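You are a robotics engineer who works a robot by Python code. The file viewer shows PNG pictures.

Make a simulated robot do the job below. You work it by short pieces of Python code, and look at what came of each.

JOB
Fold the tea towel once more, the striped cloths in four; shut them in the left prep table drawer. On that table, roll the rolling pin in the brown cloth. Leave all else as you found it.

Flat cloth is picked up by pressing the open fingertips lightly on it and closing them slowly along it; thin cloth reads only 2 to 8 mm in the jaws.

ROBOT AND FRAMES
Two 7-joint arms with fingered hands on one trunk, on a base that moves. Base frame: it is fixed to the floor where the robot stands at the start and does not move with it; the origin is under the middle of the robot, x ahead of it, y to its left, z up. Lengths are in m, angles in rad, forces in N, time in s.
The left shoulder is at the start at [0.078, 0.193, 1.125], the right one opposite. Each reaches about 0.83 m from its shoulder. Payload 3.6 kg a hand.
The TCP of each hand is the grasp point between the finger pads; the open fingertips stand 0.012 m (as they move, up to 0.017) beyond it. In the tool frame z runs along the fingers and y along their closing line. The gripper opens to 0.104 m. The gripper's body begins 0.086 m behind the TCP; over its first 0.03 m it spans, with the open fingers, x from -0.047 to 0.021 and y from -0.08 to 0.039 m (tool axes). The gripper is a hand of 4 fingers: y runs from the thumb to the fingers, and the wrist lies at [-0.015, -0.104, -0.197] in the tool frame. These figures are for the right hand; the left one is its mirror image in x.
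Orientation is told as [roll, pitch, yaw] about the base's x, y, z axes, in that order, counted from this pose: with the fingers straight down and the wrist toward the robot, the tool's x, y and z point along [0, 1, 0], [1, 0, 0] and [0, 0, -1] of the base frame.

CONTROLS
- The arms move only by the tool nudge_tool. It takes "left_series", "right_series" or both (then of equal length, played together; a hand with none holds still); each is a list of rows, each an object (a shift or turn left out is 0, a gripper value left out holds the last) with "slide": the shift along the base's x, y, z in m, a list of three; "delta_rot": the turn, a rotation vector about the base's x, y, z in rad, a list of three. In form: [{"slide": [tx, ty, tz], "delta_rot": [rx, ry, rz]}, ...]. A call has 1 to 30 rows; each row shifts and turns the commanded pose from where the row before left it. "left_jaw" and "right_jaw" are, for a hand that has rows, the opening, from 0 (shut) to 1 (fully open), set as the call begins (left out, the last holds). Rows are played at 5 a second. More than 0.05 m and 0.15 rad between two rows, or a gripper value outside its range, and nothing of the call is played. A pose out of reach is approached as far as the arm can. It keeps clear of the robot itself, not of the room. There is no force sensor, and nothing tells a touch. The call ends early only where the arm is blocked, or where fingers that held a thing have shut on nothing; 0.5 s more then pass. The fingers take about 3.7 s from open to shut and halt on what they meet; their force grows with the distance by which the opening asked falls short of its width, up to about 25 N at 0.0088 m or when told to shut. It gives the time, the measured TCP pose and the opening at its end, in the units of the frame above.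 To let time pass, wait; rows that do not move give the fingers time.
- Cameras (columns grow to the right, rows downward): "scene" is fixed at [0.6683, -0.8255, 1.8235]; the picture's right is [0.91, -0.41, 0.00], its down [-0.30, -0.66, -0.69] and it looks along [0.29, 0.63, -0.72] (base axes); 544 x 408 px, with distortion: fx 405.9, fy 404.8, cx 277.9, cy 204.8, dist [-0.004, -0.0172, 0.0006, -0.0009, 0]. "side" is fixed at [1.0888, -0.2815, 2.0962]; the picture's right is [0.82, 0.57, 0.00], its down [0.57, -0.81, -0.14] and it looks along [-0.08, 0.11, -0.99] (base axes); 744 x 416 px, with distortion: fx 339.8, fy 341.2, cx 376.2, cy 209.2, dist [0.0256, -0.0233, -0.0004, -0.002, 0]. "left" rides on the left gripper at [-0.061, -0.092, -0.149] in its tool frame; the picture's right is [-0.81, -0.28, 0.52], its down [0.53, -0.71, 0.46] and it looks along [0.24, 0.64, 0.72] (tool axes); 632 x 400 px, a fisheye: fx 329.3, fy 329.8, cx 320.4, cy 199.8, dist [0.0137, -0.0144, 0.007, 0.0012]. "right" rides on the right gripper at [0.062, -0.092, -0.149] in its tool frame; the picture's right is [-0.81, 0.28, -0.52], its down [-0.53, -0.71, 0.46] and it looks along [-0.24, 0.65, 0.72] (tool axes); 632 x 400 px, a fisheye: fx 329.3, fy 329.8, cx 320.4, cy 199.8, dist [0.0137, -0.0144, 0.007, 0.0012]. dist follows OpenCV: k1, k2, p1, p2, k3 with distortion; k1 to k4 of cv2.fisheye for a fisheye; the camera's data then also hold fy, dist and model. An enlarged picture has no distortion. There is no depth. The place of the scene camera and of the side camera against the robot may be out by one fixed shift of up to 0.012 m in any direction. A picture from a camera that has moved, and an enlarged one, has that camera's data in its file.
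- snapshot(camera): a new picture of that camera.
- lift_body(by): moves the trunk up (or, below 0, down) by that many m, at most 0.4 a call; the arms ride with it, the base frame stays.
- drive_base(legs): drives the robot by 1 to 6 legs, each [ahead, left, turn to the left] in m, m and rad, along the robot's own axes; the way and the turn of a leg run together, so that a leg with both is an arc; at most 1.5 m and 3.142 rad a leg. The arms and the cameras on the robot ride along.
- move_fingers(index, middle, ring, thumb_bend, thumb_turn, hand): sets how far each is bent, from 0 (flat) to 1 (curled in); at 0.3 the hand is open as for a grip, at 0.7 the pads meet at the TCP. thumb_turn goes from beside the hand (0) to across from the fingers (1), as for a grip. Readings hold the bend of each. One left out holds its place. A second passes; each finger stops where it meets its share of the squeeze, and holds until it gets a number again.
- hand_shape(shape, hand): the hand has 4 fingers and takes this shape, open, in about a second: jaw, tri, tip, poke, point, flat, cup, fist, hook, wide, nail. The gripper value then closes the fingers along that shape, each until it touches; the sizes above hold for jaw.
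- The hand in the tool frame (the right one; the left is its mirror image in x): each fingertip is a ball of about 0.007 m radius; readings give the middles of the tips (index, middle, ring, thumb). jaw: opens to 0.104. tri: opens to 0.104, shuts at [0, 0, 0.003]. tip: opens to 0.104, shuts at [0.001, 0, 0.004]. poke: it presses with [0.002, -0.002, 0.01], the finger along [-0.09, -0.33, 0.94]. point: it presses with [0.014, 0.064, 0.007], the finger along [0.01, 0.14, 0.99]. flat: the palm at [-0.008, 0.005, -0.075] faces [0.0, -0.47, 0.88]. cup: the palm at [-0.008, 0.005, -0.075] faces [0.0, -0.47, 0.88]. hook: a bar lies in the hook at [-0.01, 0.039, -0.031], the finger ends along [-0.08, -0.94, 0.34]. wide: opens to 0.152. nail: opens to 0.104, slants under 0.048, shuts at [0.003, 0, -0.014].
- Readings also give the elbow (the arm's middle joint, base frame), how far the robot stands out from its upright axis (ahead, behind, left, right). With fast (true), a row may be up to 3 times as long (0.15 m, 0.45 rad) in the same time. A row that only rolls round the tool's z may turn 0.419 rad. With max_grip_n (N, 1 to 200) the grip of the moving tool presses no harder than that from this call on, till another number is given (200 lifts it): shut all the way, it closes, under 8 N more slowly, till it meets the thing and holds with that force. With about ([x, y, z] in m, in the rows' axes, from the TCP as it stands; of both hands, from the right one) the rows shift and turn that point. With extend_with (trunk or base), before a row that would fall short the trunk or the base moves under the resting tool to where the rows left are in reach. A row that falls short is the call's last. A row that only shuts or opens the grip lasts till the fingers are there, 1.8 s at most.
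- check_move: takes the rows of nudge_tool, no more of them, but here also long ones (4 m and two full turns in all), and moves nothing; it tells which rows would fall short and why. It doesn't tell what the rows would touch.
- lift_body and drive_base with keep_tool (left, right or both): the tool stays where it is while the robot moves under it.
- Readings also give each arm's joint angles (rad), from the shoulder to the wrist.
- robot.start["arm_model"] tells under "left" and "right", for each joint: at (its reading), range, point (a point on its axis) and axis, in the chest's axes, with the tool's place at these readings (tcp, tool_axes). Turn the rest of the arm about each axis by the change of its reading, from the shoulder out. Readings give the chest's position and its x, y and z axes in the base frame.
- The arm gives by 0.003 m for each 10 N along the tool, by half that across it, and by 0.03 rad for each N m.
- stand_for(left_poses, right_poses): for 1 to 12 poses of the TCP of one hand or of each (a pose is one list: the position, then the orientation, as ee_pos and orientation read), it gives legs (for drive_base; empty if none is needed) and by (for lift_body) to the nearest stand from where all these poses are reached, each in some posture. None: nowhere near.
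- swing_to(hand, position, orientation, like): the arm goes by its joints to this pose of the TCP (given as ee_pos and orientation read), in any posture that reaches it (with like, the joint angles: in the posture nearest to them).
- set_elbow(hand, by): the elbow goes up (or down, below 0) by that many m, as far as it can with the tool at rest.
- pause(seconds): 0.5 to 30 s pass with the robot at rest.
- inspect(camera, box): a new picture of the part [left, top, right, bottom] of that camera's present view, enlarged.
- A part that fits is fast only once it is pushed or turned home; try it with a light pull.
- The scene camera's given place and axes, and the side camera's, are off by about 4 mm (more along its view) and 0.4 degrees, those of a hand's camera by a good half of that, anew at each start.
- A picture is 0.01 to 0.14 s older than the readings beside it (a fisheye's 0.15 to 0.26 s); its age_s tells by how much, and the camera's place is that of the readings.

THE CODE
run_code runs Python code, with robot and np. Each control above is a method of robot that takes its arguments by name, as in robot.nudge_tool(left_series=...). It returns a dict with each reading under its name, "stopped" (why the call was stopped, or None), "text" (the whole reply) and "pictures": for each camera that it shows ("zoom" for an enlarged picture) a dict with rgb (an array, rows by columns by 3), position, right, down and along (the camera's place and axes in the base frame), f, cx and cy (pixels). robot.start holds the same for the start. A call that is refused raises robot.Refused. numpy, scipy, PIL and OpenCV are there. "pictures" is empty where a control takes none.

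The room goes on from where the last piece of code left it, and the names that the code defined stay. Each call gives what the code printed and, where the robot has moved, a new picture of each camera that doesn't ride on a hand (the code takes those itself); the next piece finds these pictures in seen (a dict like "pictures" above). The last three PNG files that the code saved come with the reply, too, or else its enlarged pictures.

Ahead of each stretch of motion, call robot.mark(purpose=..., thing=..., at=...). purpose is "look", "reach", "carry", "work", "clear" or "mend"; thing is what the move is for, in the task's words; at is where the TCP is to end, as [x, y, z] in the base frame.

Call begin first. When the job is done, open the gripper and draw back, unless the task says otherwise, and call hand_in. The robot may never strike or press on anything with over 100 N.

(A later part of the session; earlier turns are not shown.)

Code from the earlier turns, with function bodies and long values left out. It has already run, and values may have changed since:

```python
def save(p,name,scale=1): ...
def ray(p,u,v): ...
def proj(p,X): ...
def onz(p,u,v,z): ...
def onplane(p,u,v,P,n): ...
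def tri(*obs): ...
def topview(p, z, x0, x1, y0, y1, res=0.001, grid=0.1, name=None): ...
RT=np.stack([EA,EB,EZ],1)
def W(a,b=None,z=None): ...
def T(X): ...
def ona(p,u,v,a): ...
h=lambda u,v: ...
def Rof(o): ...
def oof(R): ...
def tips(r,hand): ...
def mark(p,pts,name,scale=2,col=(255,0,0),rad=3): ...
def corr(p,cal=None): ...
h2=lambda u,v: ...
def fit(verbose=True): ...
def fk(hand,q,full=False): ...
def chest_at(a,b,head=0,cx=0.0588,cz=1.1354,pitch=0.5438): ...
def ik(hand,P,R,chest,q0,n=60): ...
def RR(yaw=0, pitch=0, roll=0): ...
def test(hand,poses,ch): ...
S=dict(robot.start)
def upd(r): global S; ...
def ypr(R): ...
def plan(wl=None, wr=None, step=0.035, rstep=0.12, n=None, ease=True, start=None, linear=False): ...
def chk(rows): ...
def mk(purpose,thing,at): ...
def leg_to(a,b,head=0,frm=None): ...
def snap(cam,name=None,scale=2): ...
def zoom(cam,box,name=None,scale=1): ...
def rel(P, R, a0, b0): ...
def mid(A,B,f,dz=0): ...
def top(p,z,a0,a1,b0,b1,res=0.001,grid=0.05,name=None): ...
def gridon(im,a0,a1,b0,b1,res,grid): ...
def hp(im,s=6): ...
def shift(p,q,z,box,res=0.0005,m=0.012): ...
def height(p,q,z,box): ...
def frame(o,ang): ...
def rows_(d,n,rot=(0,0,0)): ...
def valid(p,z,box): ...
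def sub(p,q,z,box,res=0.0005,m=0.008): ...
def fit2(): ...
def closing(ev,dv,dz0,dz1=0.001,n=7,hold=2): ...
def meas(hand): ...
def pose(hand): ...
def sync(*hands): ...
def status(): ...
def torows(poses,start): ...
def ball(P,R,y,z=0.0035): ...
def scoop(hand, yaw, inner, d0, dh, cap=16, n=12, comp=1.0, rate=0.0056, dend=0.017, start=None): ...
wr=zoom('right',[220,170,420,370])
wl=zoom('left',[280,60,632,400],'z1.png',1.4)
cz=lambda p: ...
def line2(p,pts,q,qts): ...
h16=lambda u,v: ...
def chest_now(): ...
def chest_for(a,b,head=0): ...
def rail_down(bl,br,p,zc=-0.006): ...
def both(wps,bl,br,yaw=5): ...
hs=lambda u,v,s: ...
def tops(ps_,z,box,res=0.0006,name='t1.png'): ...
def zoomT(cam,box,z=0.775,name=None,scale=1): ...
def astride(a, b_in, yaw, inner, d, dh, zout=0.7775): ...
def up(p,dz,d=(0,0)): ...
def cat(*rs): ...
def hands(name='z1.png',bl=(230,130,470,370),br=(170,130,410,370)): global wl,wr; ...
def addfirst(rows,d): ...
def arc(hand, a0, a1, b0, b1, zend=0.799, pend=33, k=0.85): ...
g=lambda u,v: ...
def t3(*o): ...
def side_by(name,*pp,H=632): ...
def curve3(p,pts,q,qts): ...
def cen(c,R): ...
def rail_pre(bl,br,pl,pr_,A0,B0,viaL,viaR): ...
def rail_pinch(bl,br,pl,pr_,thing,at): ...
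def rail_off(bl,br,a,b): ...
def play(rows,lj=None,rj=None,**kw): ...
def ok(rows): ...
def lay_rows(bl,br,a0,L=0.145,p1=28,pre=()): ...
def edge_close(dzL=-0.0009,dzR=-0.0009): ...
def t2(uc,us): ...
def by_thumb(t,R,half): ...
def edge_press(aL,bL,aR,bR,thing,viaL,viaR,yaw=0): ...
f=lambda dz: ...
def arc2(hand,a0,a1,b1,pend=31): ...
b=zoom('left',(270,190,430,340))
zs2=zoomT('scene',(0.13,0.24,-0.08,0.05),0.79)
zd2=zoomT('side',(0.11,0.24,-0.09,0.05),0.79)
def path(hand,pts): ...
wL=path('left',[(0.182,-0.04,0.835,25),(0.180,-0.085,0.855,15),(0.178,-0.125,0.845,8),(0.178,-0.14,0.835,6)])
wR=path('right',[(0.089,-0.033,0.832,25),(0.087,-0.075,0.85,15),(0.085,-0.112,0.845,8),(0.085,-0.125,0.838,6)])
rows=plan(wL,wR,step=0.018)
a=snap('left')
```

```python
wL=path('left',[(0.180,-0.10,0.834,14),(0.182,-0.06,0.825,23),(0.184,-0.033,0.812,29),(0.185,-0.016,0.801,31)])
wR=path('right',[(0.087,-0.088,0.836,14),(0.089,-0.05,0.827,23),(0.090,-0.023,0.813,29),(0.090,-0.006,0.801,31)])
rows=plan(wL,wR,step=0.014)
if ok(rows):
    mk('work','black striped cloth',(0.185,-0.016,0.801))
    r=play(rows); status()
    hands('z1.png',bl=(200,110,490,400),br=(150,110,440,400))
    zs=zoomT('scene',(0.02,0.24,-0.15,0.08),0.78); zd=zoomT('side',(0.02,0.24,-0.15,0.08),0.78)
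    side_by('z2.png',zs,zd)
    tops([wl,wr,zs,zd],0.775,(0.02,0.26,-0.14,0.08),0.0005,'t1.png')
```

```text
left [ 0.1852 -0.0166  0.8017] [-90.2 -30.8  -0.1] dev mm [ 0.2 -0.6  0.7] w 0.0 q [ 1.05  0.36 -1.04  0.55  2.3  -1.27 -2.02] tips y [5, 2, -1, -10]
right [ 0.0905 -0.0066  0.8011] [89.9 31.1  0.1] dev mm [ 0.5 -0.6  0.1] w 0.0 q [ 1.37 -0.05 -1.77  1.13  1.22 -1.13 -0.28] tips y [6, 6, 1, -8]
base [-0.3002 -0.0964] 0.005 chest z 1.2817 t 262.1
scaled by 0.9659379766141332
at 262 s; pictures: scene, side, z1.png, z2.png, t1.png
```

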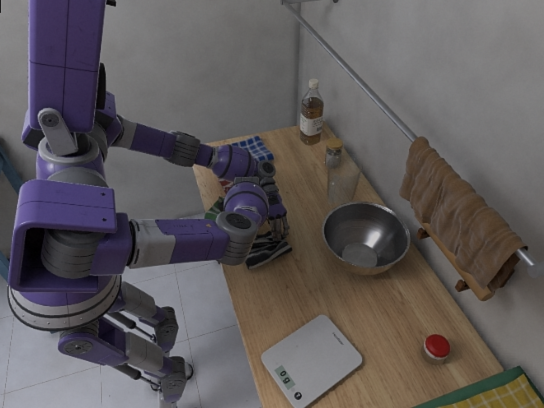

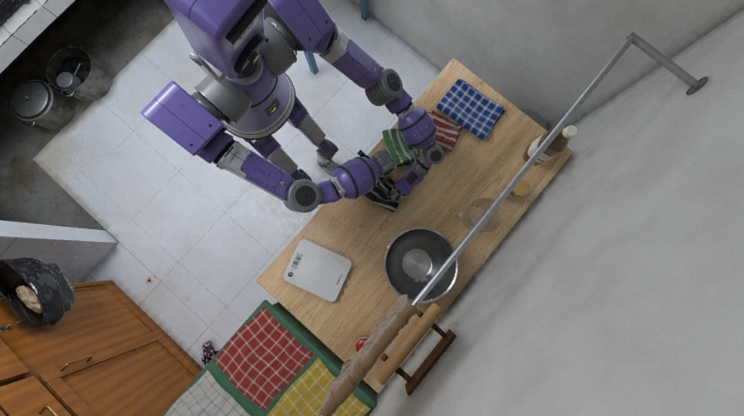

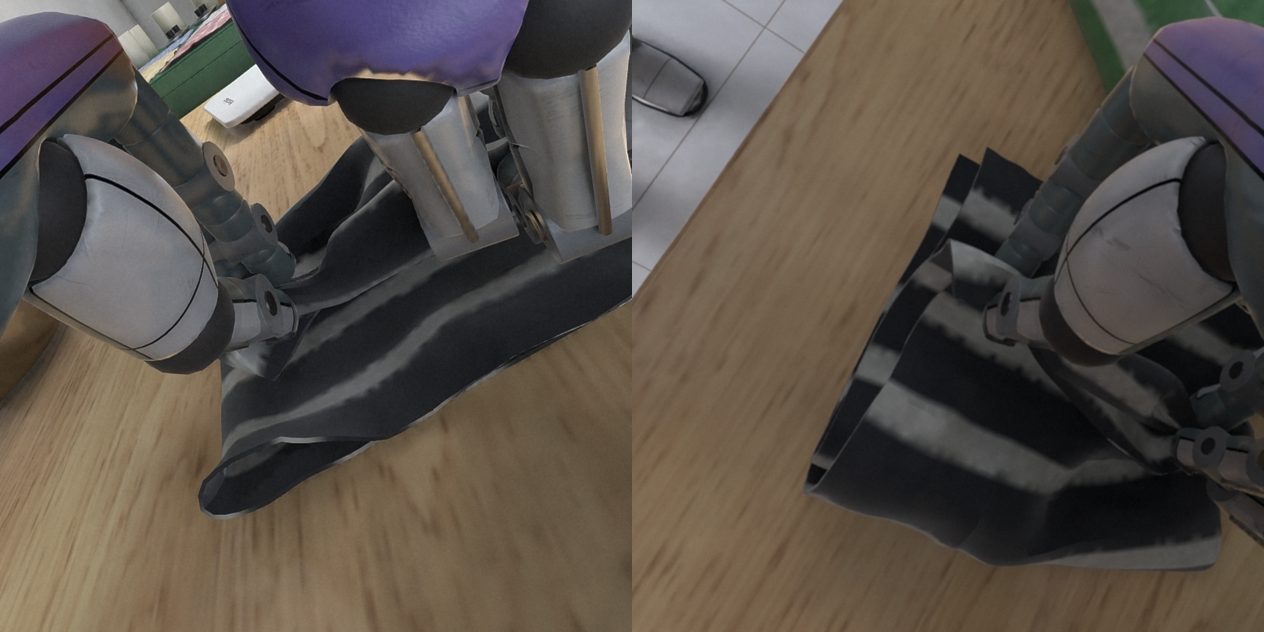

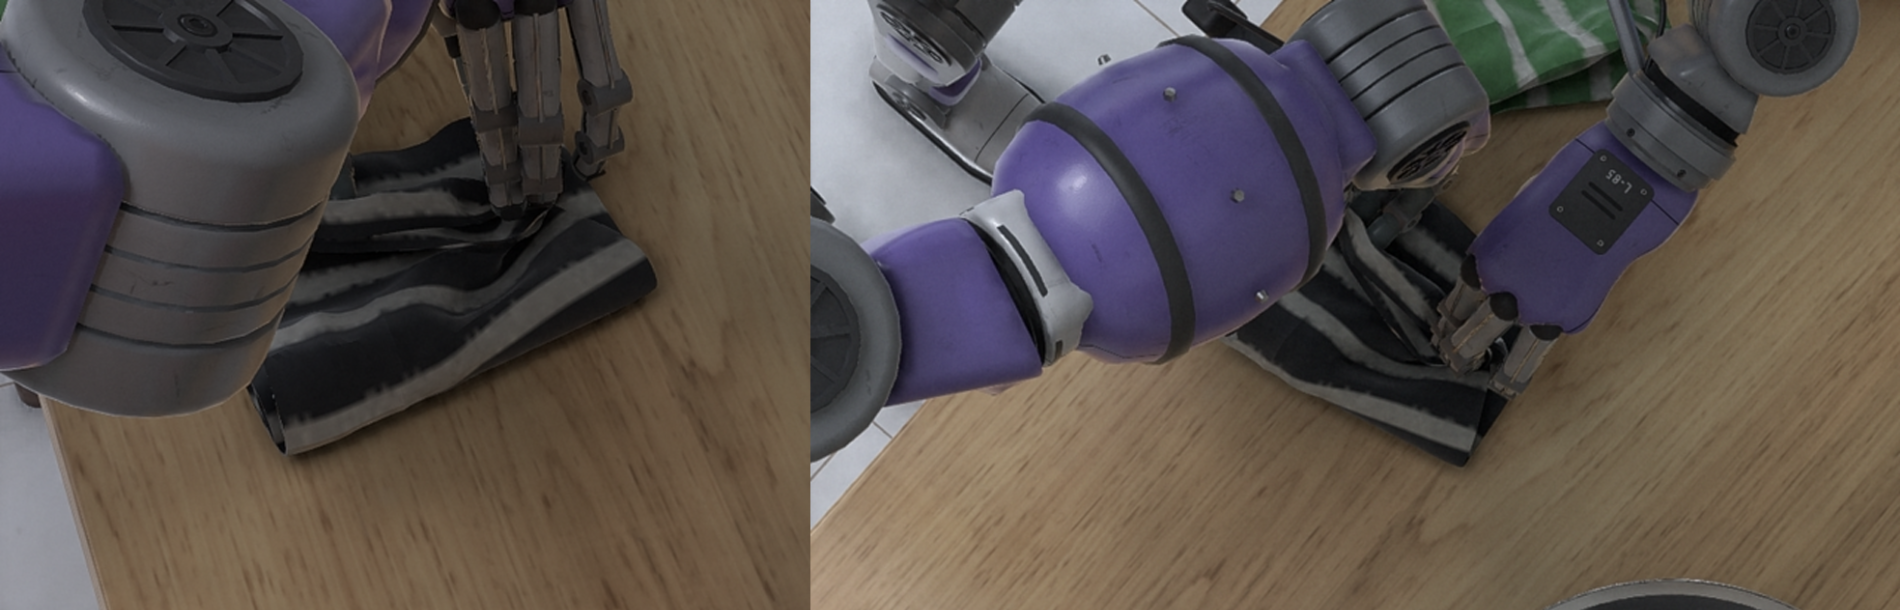

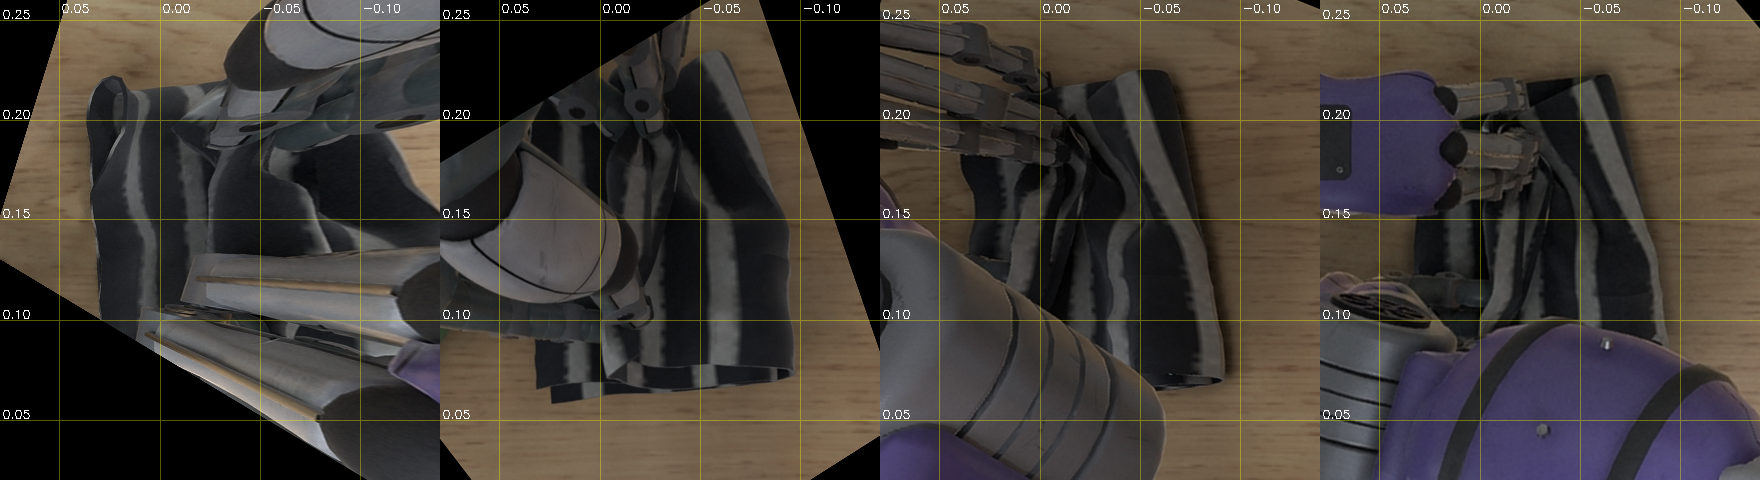

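```python
mk('clear','black striped cloth',(0.185,0.04,0.90))
r=play({'left':rows_((0,-0.011,-0.002),2),'right':rows_((0,-0.001,-0.002),2)})
rl=rows_((0,0.0,0.001),2)+rows_((0,0.012,0.004),2)+rows_((0,0.024,0.014),2)+rows_((0,0.02,0.05),2)+rows_((0,0.0,0.03),2)
r=play({'left':rl,'right':rl},lj=0.3,rj=0.3); status()
hands('z1.png',bl=(150,60,490,400),br=(150,60,490,400))
zs=zoomT('scene',(0.02,0.24,-0.15,0.08),0.78); zd=zoomT('side',(0.02,0.24,-0.15,0.08),0.78)
side_by('z2.png',zs,zd)
tops([wl,wr,zs,zd],0.778,(0.02,0.26,-0.14,0.08),0.0005,'t1.png')
```

```text
left [0.1851 0.0288 0.8979] [-90.2 -30.6  -0.1] dev mm [ 0.1 -0.2 -0.1] w 0.0313 q [ 1.07  0.68 -1.03  1.05  2.31 -1.21 -1.73] tips y [23, 22, 23, -24]
right [0.0901 0.049  0.8986] [89.9 31.  -0. ] dev mm [0.1 0.  0.6] w 0.0313 q [ 1.43 -0.16 -1.55  1.17  1.18 -1.39 -0.23] tips y [23, 24, 23, -24]
base [-0.3002 -0.0964] 0.005 chest z 1.2814 t 266.1
scaled by 0.9659379766141332
at 266 s; pictures: scene, side, z1.png, z2.png, t1.png
```

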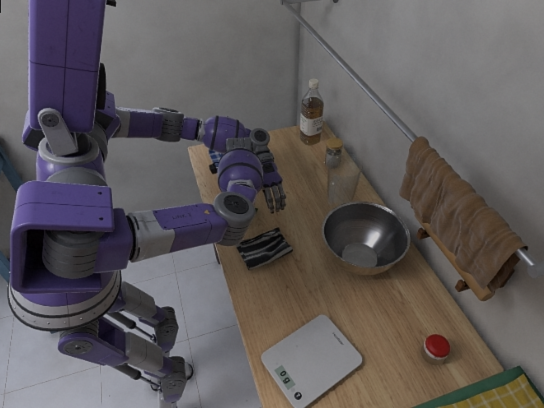

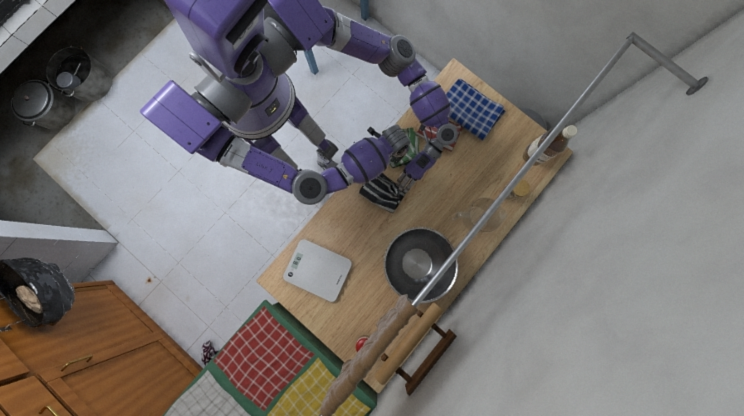

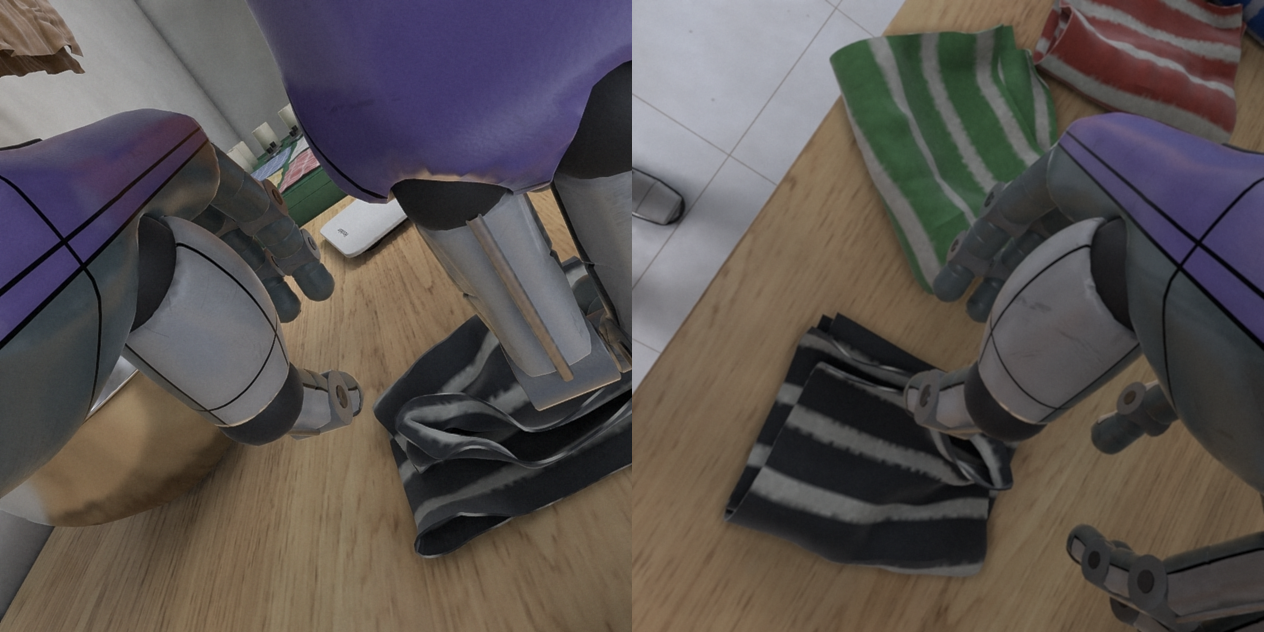

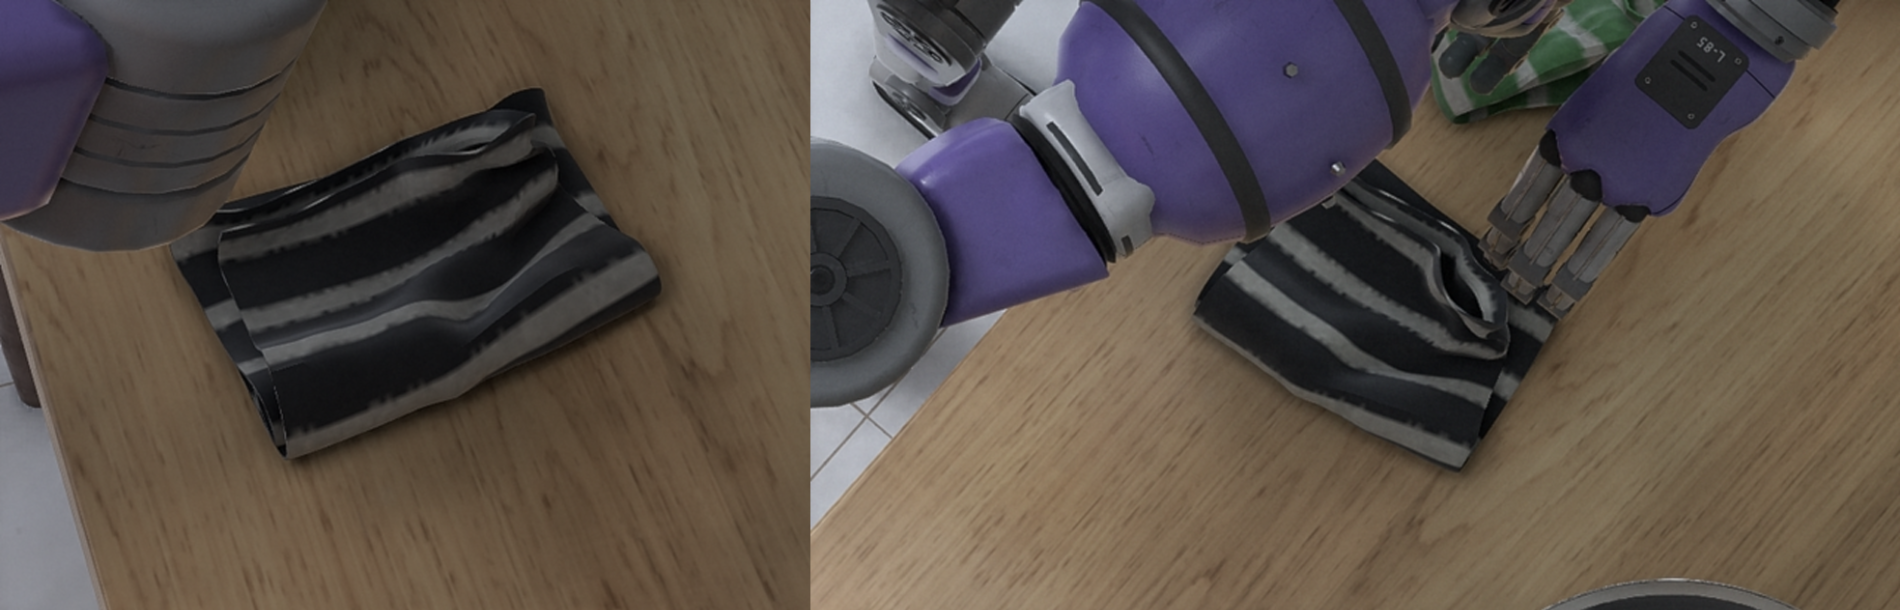

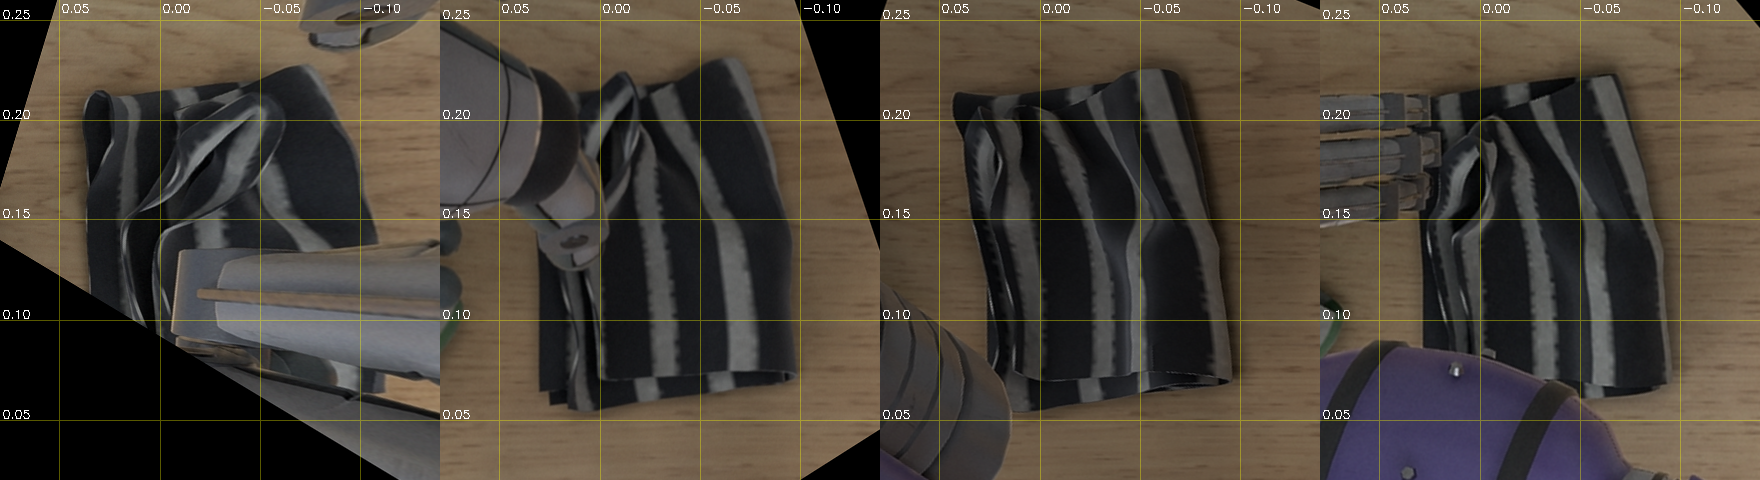

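```python
print(S['stands out'],S['trunk travel left (down, up)'])
zs=zoomT('scene',(0.12,0.23,-0.06,0.06),0.795); zd=zoomT('side',(0.12,0.23,-0.06,0.06),0.795)
side_by('z2.png',zs,zd,H=416)
print(zs['rgb'].shape,zd['rgb'].shape)
wl=zoom('left',(330,240,490,400)); wr=zoom('right',(250,60,430,240))
side_by('z1.png',wl,wr)
```

```text
[0.54, 0.26, 0.44, 0.26] [-0.499, 0.037]
(410, 544, 3) (417, 744, 3)
at 266 s; pictures: z2.png, z1.png
```

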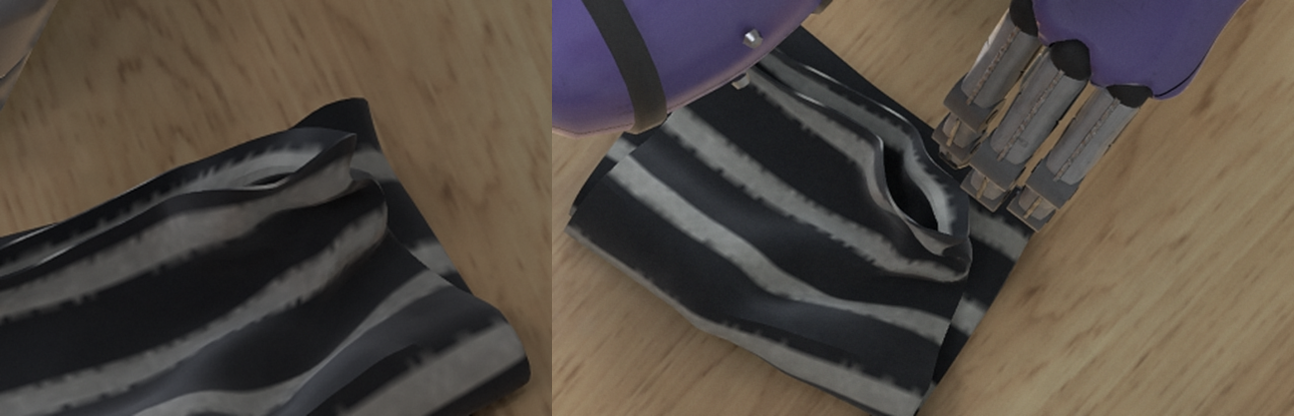

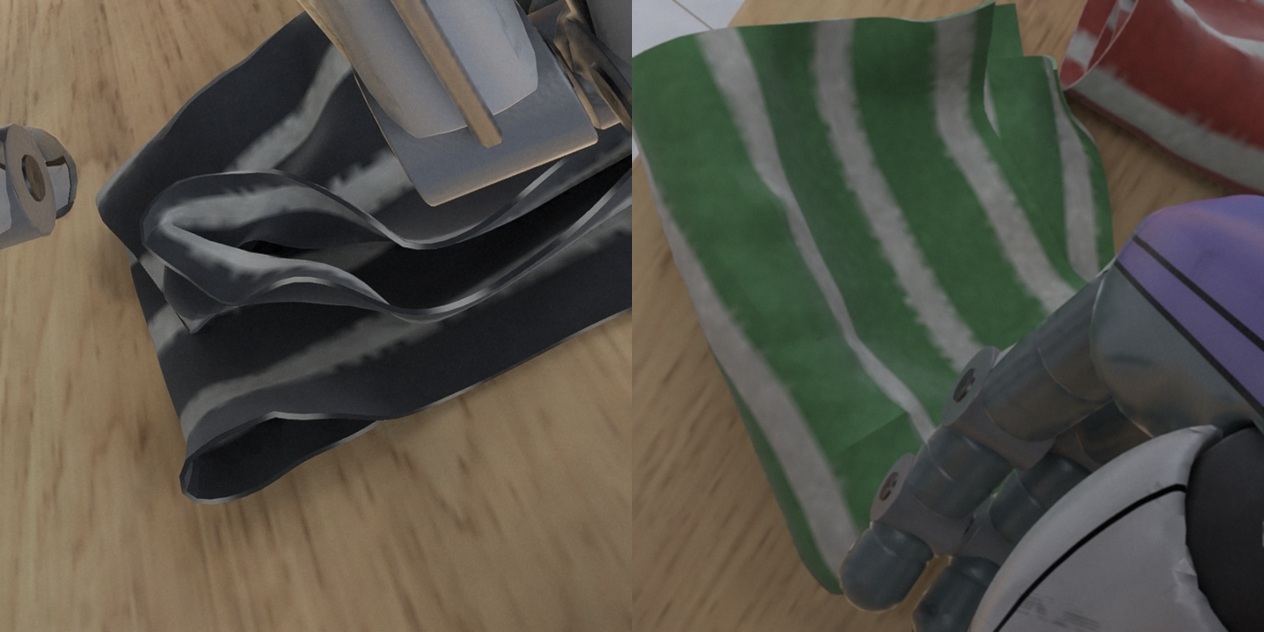

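```python
k=410/416
X,e=tri((zs,355*k,135*k),(zd,(967-552),240),(wl,152,215)); print(T(X),e)
X,e=tri((zs,385*k,200*k),(zd,(968-552),272),(wl,192,328)); print(T(X),e)
for X in curve3(zd,[(883-552,140),(878-552,170),(893-552,215),(925-552,232),(840-552,115)],wl,[(152,215),(175,182),(270,170),(340,200),(405,246),(480,225),(560,165)]): print(np.round(X[0],3),X[1])
for X in curve3(zd,[(915-552,135),(925-552,160),(955-552,190),(880-552,110)],wl,[(150,250),(230,305),(300,275),(350,278),(400,313),(470,305),(630,170)]): print(np.round(X[0],3),X[1])
```

```text
[ 0.1941 -0.004   0.8196] [0.0016, 0.002, 0.0032]
[ 0.2027 -0.0039  0.7848] [0.003, 0.0023, 0.002]
[0.143 0.011 0.794] 0.0001
[ 0.15 -0.    0.8 ] 0.0
[ 0.167 -0.012  0.811] 0.0002
[ 0.181 -0.011  0.819] 0.0
[0.123 0.009 0.787] 0.0002
[0.151 0.022 0.788] 0.0001
[0.161 0.015 0.799] 0.0001
[0.178 0.013 0.801] 0.0003
[0.134 0.022 0.782] 0.0005
at 266 s; pictures: none, as the robot has not moved
```

```python
def by_fing(t,R,half): return (np.array(t,float)-RT.T@R@np.array([0,half,0.004]),R)
RLs=RR(-90,12); RRs=RR(90,14)
hl=0.0075+0.052*0.7; hr=0.0075+0.052*0.3
wL=[((0.172,0.012,0.885),RR(-90,-8)),by_fing((0.167,-0.04,0.835),RLs,hl),by_fing((0.167,-0.034,0.808),RLs,hl)]
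wR=[((0.083,-0.02,0.875),RR(90,24)),by_fing((0.082,-0.052,0.815),RRs,hr),by_fing((0.082,-0.055,0.7812),RRs,hr)]
r1=plan(wL,wR,step=0.022)
st={'left':wL[-1],'right':wR[-1]}
wL2=[by_fing((0.168,b,z),RLs,hl) for b,z in [(-0.01,0.803),(0.010,0.795),(0.022,0.7835)]]
r2=plan(wL2,[wR[-1]]*3,step=0.009,start=st)
rows=cat(r1,r2); print(len(rows['left']))
if ok(rows):
    mk('work','black striped cloth',wL2[-1][0])
    r=play(rows,lj=0.7,rj=0.3); status()
    hands('z1.png',bl=(200,110,490,400),br=(150,110,440,400))
    zs=zoomT('scene',(0.0,0.26,-0.12,0.26),0.78); zd=zoomT('side',(0.0,0.26,-0.12,0.26),0.78)
    side_by('z2.png',zs,zd,H=600)
```

```text
21
left [0.1683 0.0633 0.7968] [-90.1  12.4  -0.2] dev mm [ 0.3 -0.8  0.3] w 0.0728 q [ 1.28  0.65 -1.51  1.25  1.64 -0.94 -1.13] tips y [43, 44, 44, -45]
right [ 0.0827 -0.0767  0.7914] [90.2 14.5  0.2] dev mm [ 0.7 -0.3  0.7] w 0.0316 q [ 1.19  0.37 -1.54  1.5   1.14 -0.97 -0.45] tips y [23, 24, 23, -24]
base [-0.3002 -0.0964] 0.005 chest z 1.2811 t 270.7
at 271 s; pictures: scene, side, z1.png, z2.png
```

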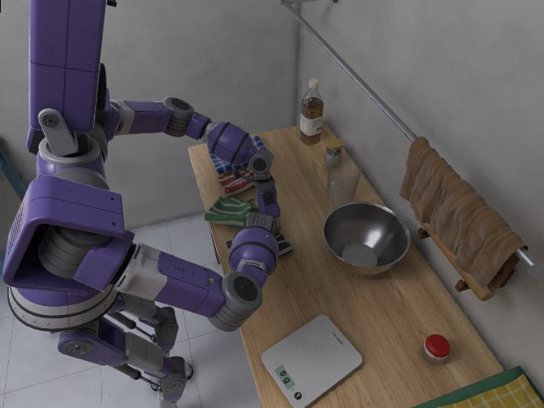

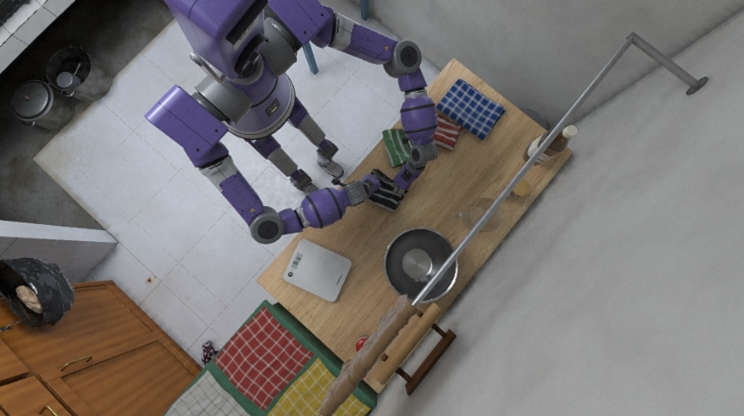

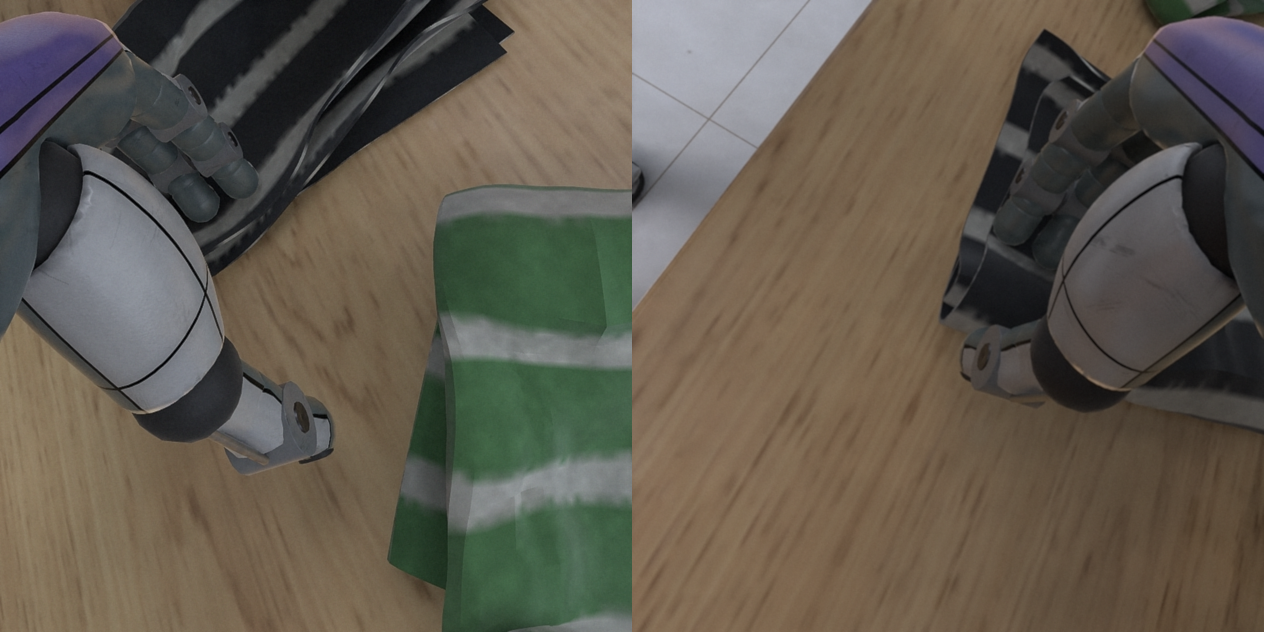

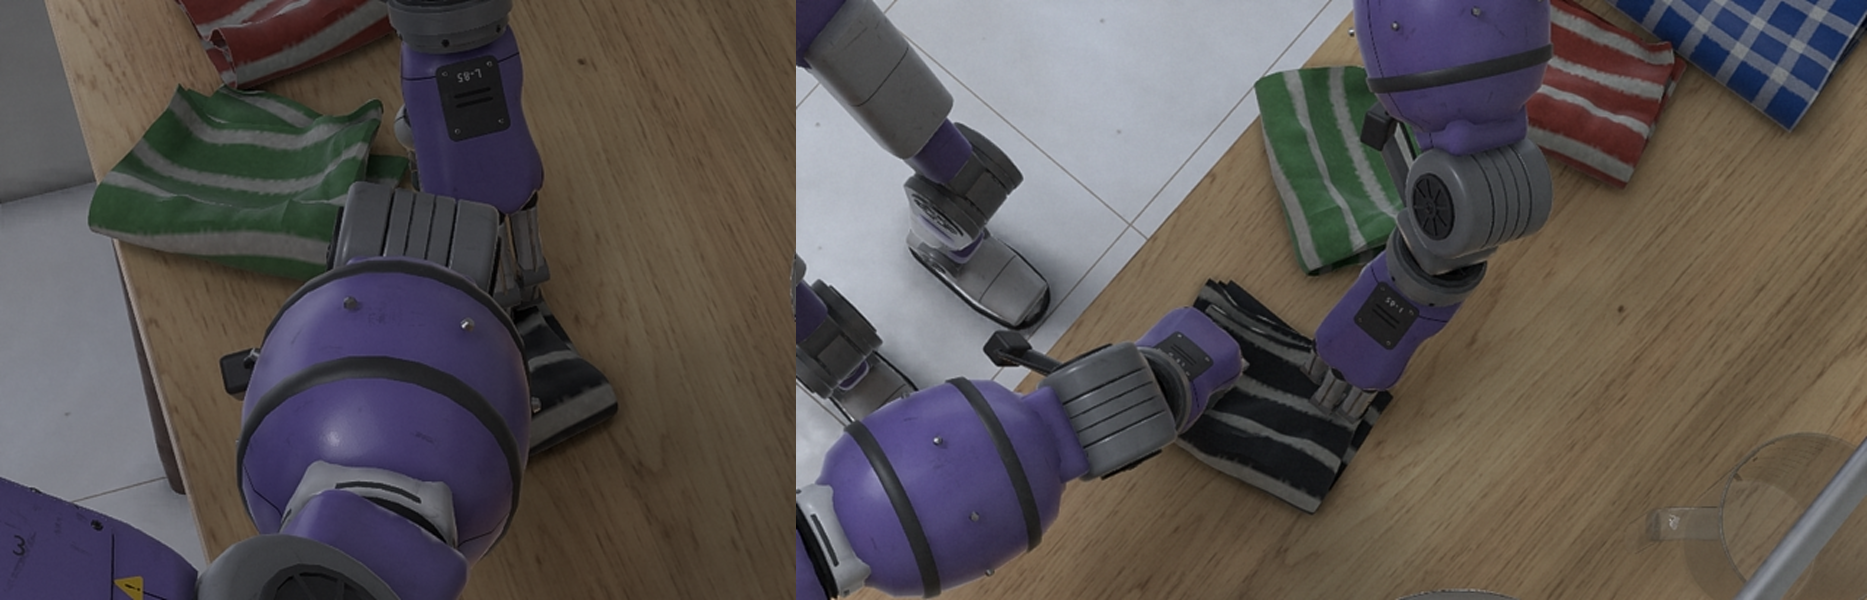

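```python
mk('clear','black striped cloth',(0.165,0.10,0.875))
wL=[((0.168,0.066,0.83),RR(-90,12)),((0.165,0.10,0.875),RR(-90,12))]
wR=[((0.083,-0.076,0.825),RR(90,14)),((0.07,-0.04,0.875),RR(80,14))]
r=play(plan(wL,wR,step=0.025)); status()
wl=snap('left'); wr=snap('right'); side_by('z1.png',wl,wr,H=600)
zs=zoomT('scene',(0.0,0.24,-0.11,0.26),0.78); zd=zoomT('side',(0.0,0.24,-0.11,0.26),0.78)
side_by('z2.png',zs,zd,H=600)
tops([wl,wr,zs],0.778,(-0.05,0.26,-0.12,0.28),0.00065,'t1.png')
```

```text
left [0.1655 0.1    0.875 ] [-90.1  12.4  -0.2] dev mm [0.5 0.  0. ] w 0.0728 q [ 1.37  0.83 -1.45  1.46  1.66 -1.07 -1.07] tips y [43, 44, 44, -45]
right [ 0.0707 -0.0399  0.8754] [80.1 14.3  0.1] dev mm [0.7 0.1 0.4] w 0.0316 q [ 1.28  0.35 -1.49  1.73  1.05 -1.14 -0.04] tips y [23, 24, 23, -24]
base [-0.3002 -0.0964] 0.005 chest z 1.2809 t 272.6
at 273 s; pictures: scene, side, z1.png, z2.png, t1.png
```

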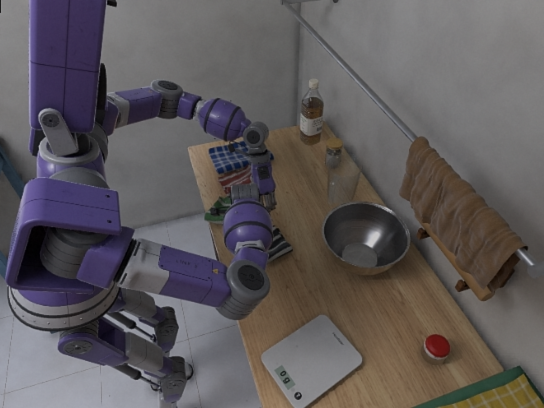

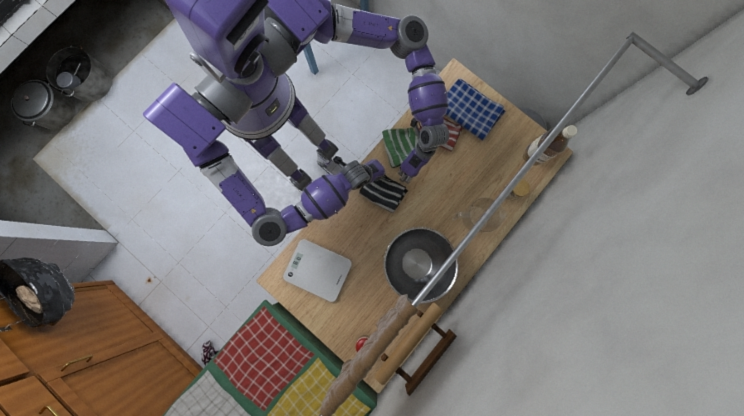

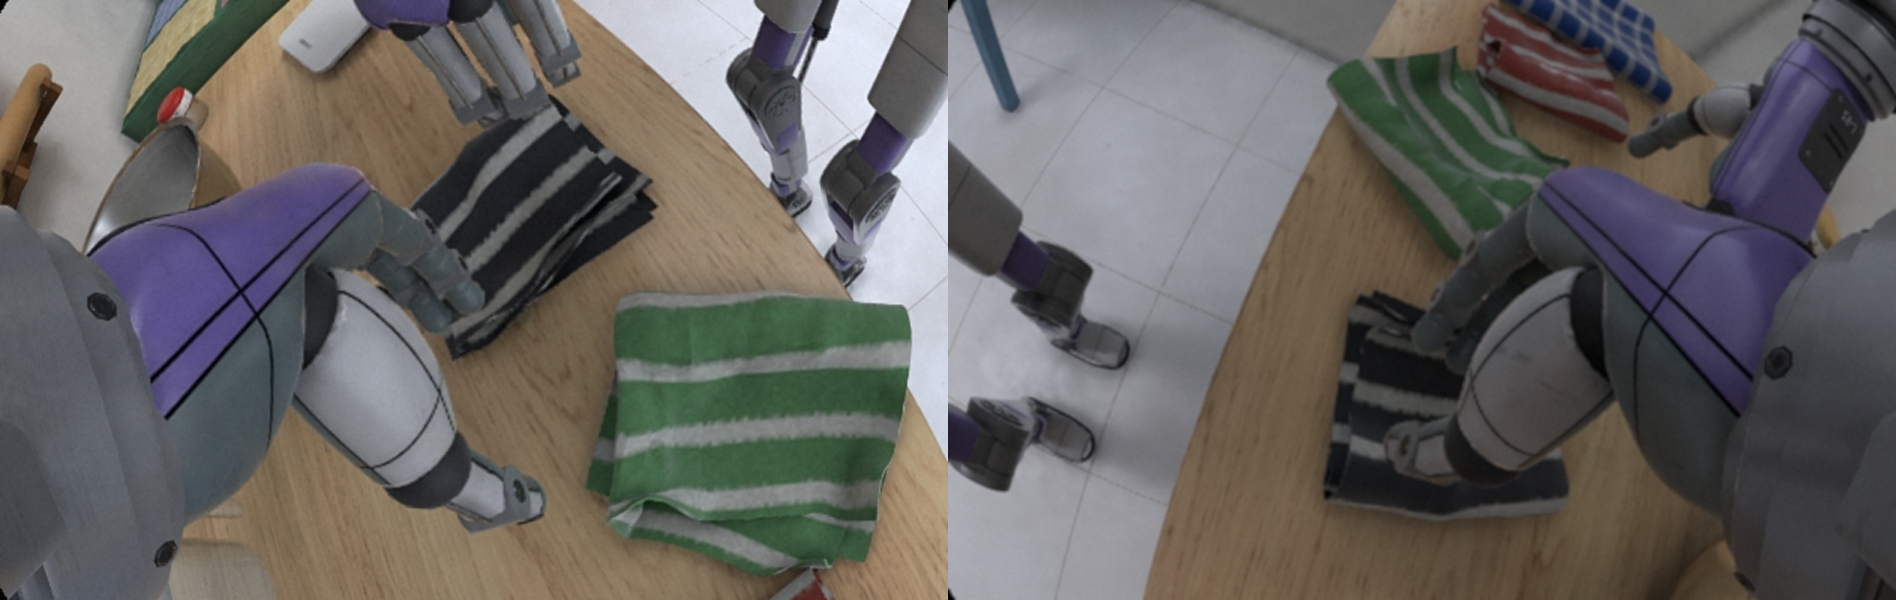

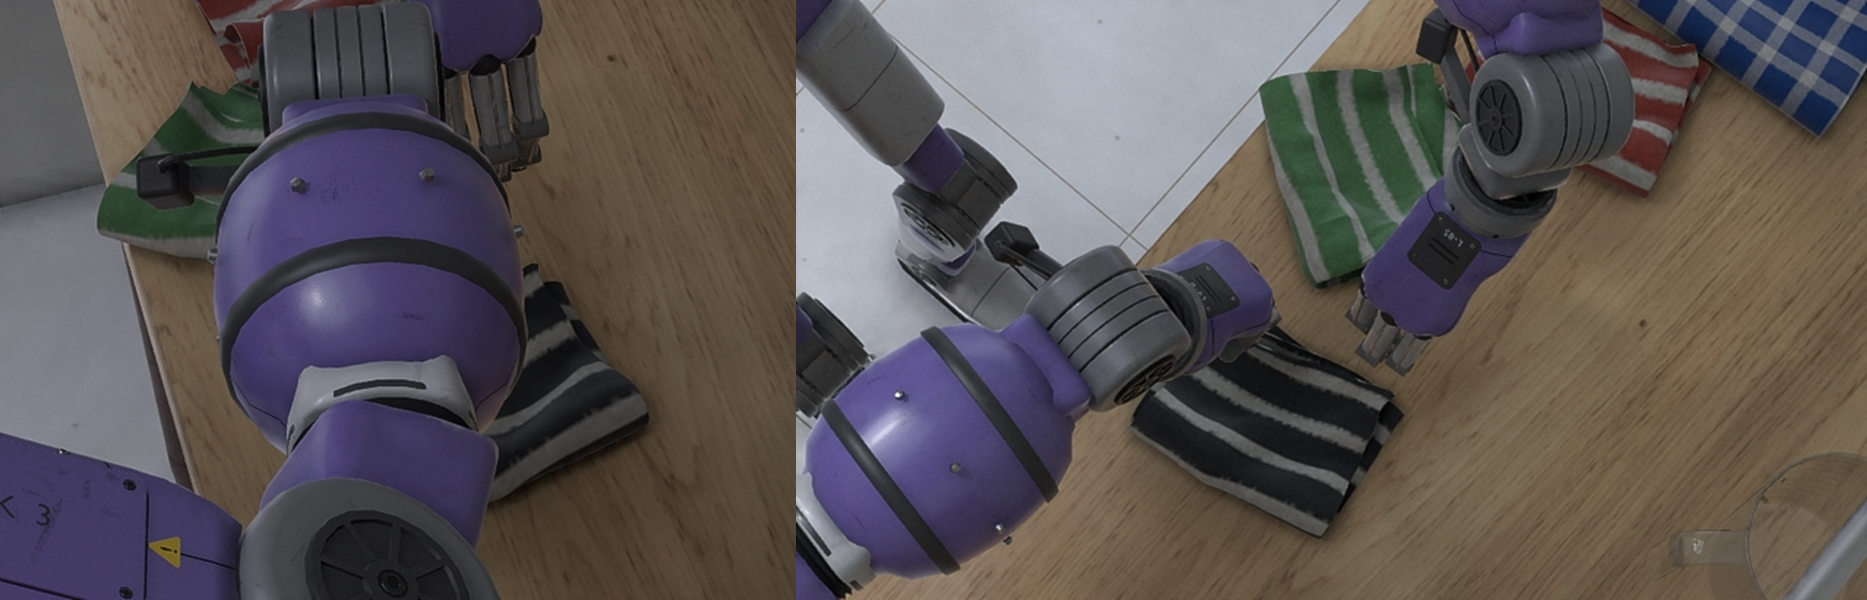

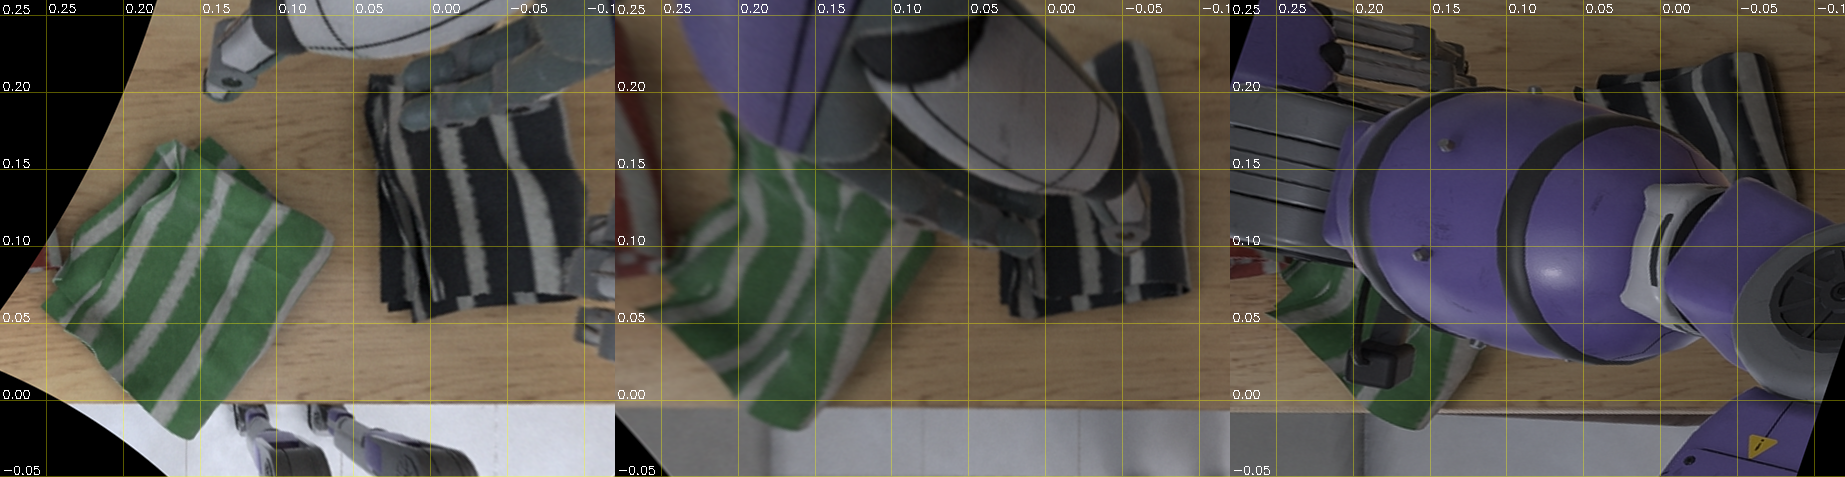

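```python
wl=zoom('left',(380,290,600,400)); save(wl,'z1.png',2)
wr=zoom('right',(300,15,440,125)); 
wl2=zoom('left',(380,295,470,385))
side_by('z2.png',wl2,wr)
print(wl['rgb'].shape,wl2['rgb'].shape,wr['rgb'].shape)
```

```text
(632, 632, 3) (632, 632, 3) (632, 632, 3)
at 273 s; pictures: z1.png, z2.png
```

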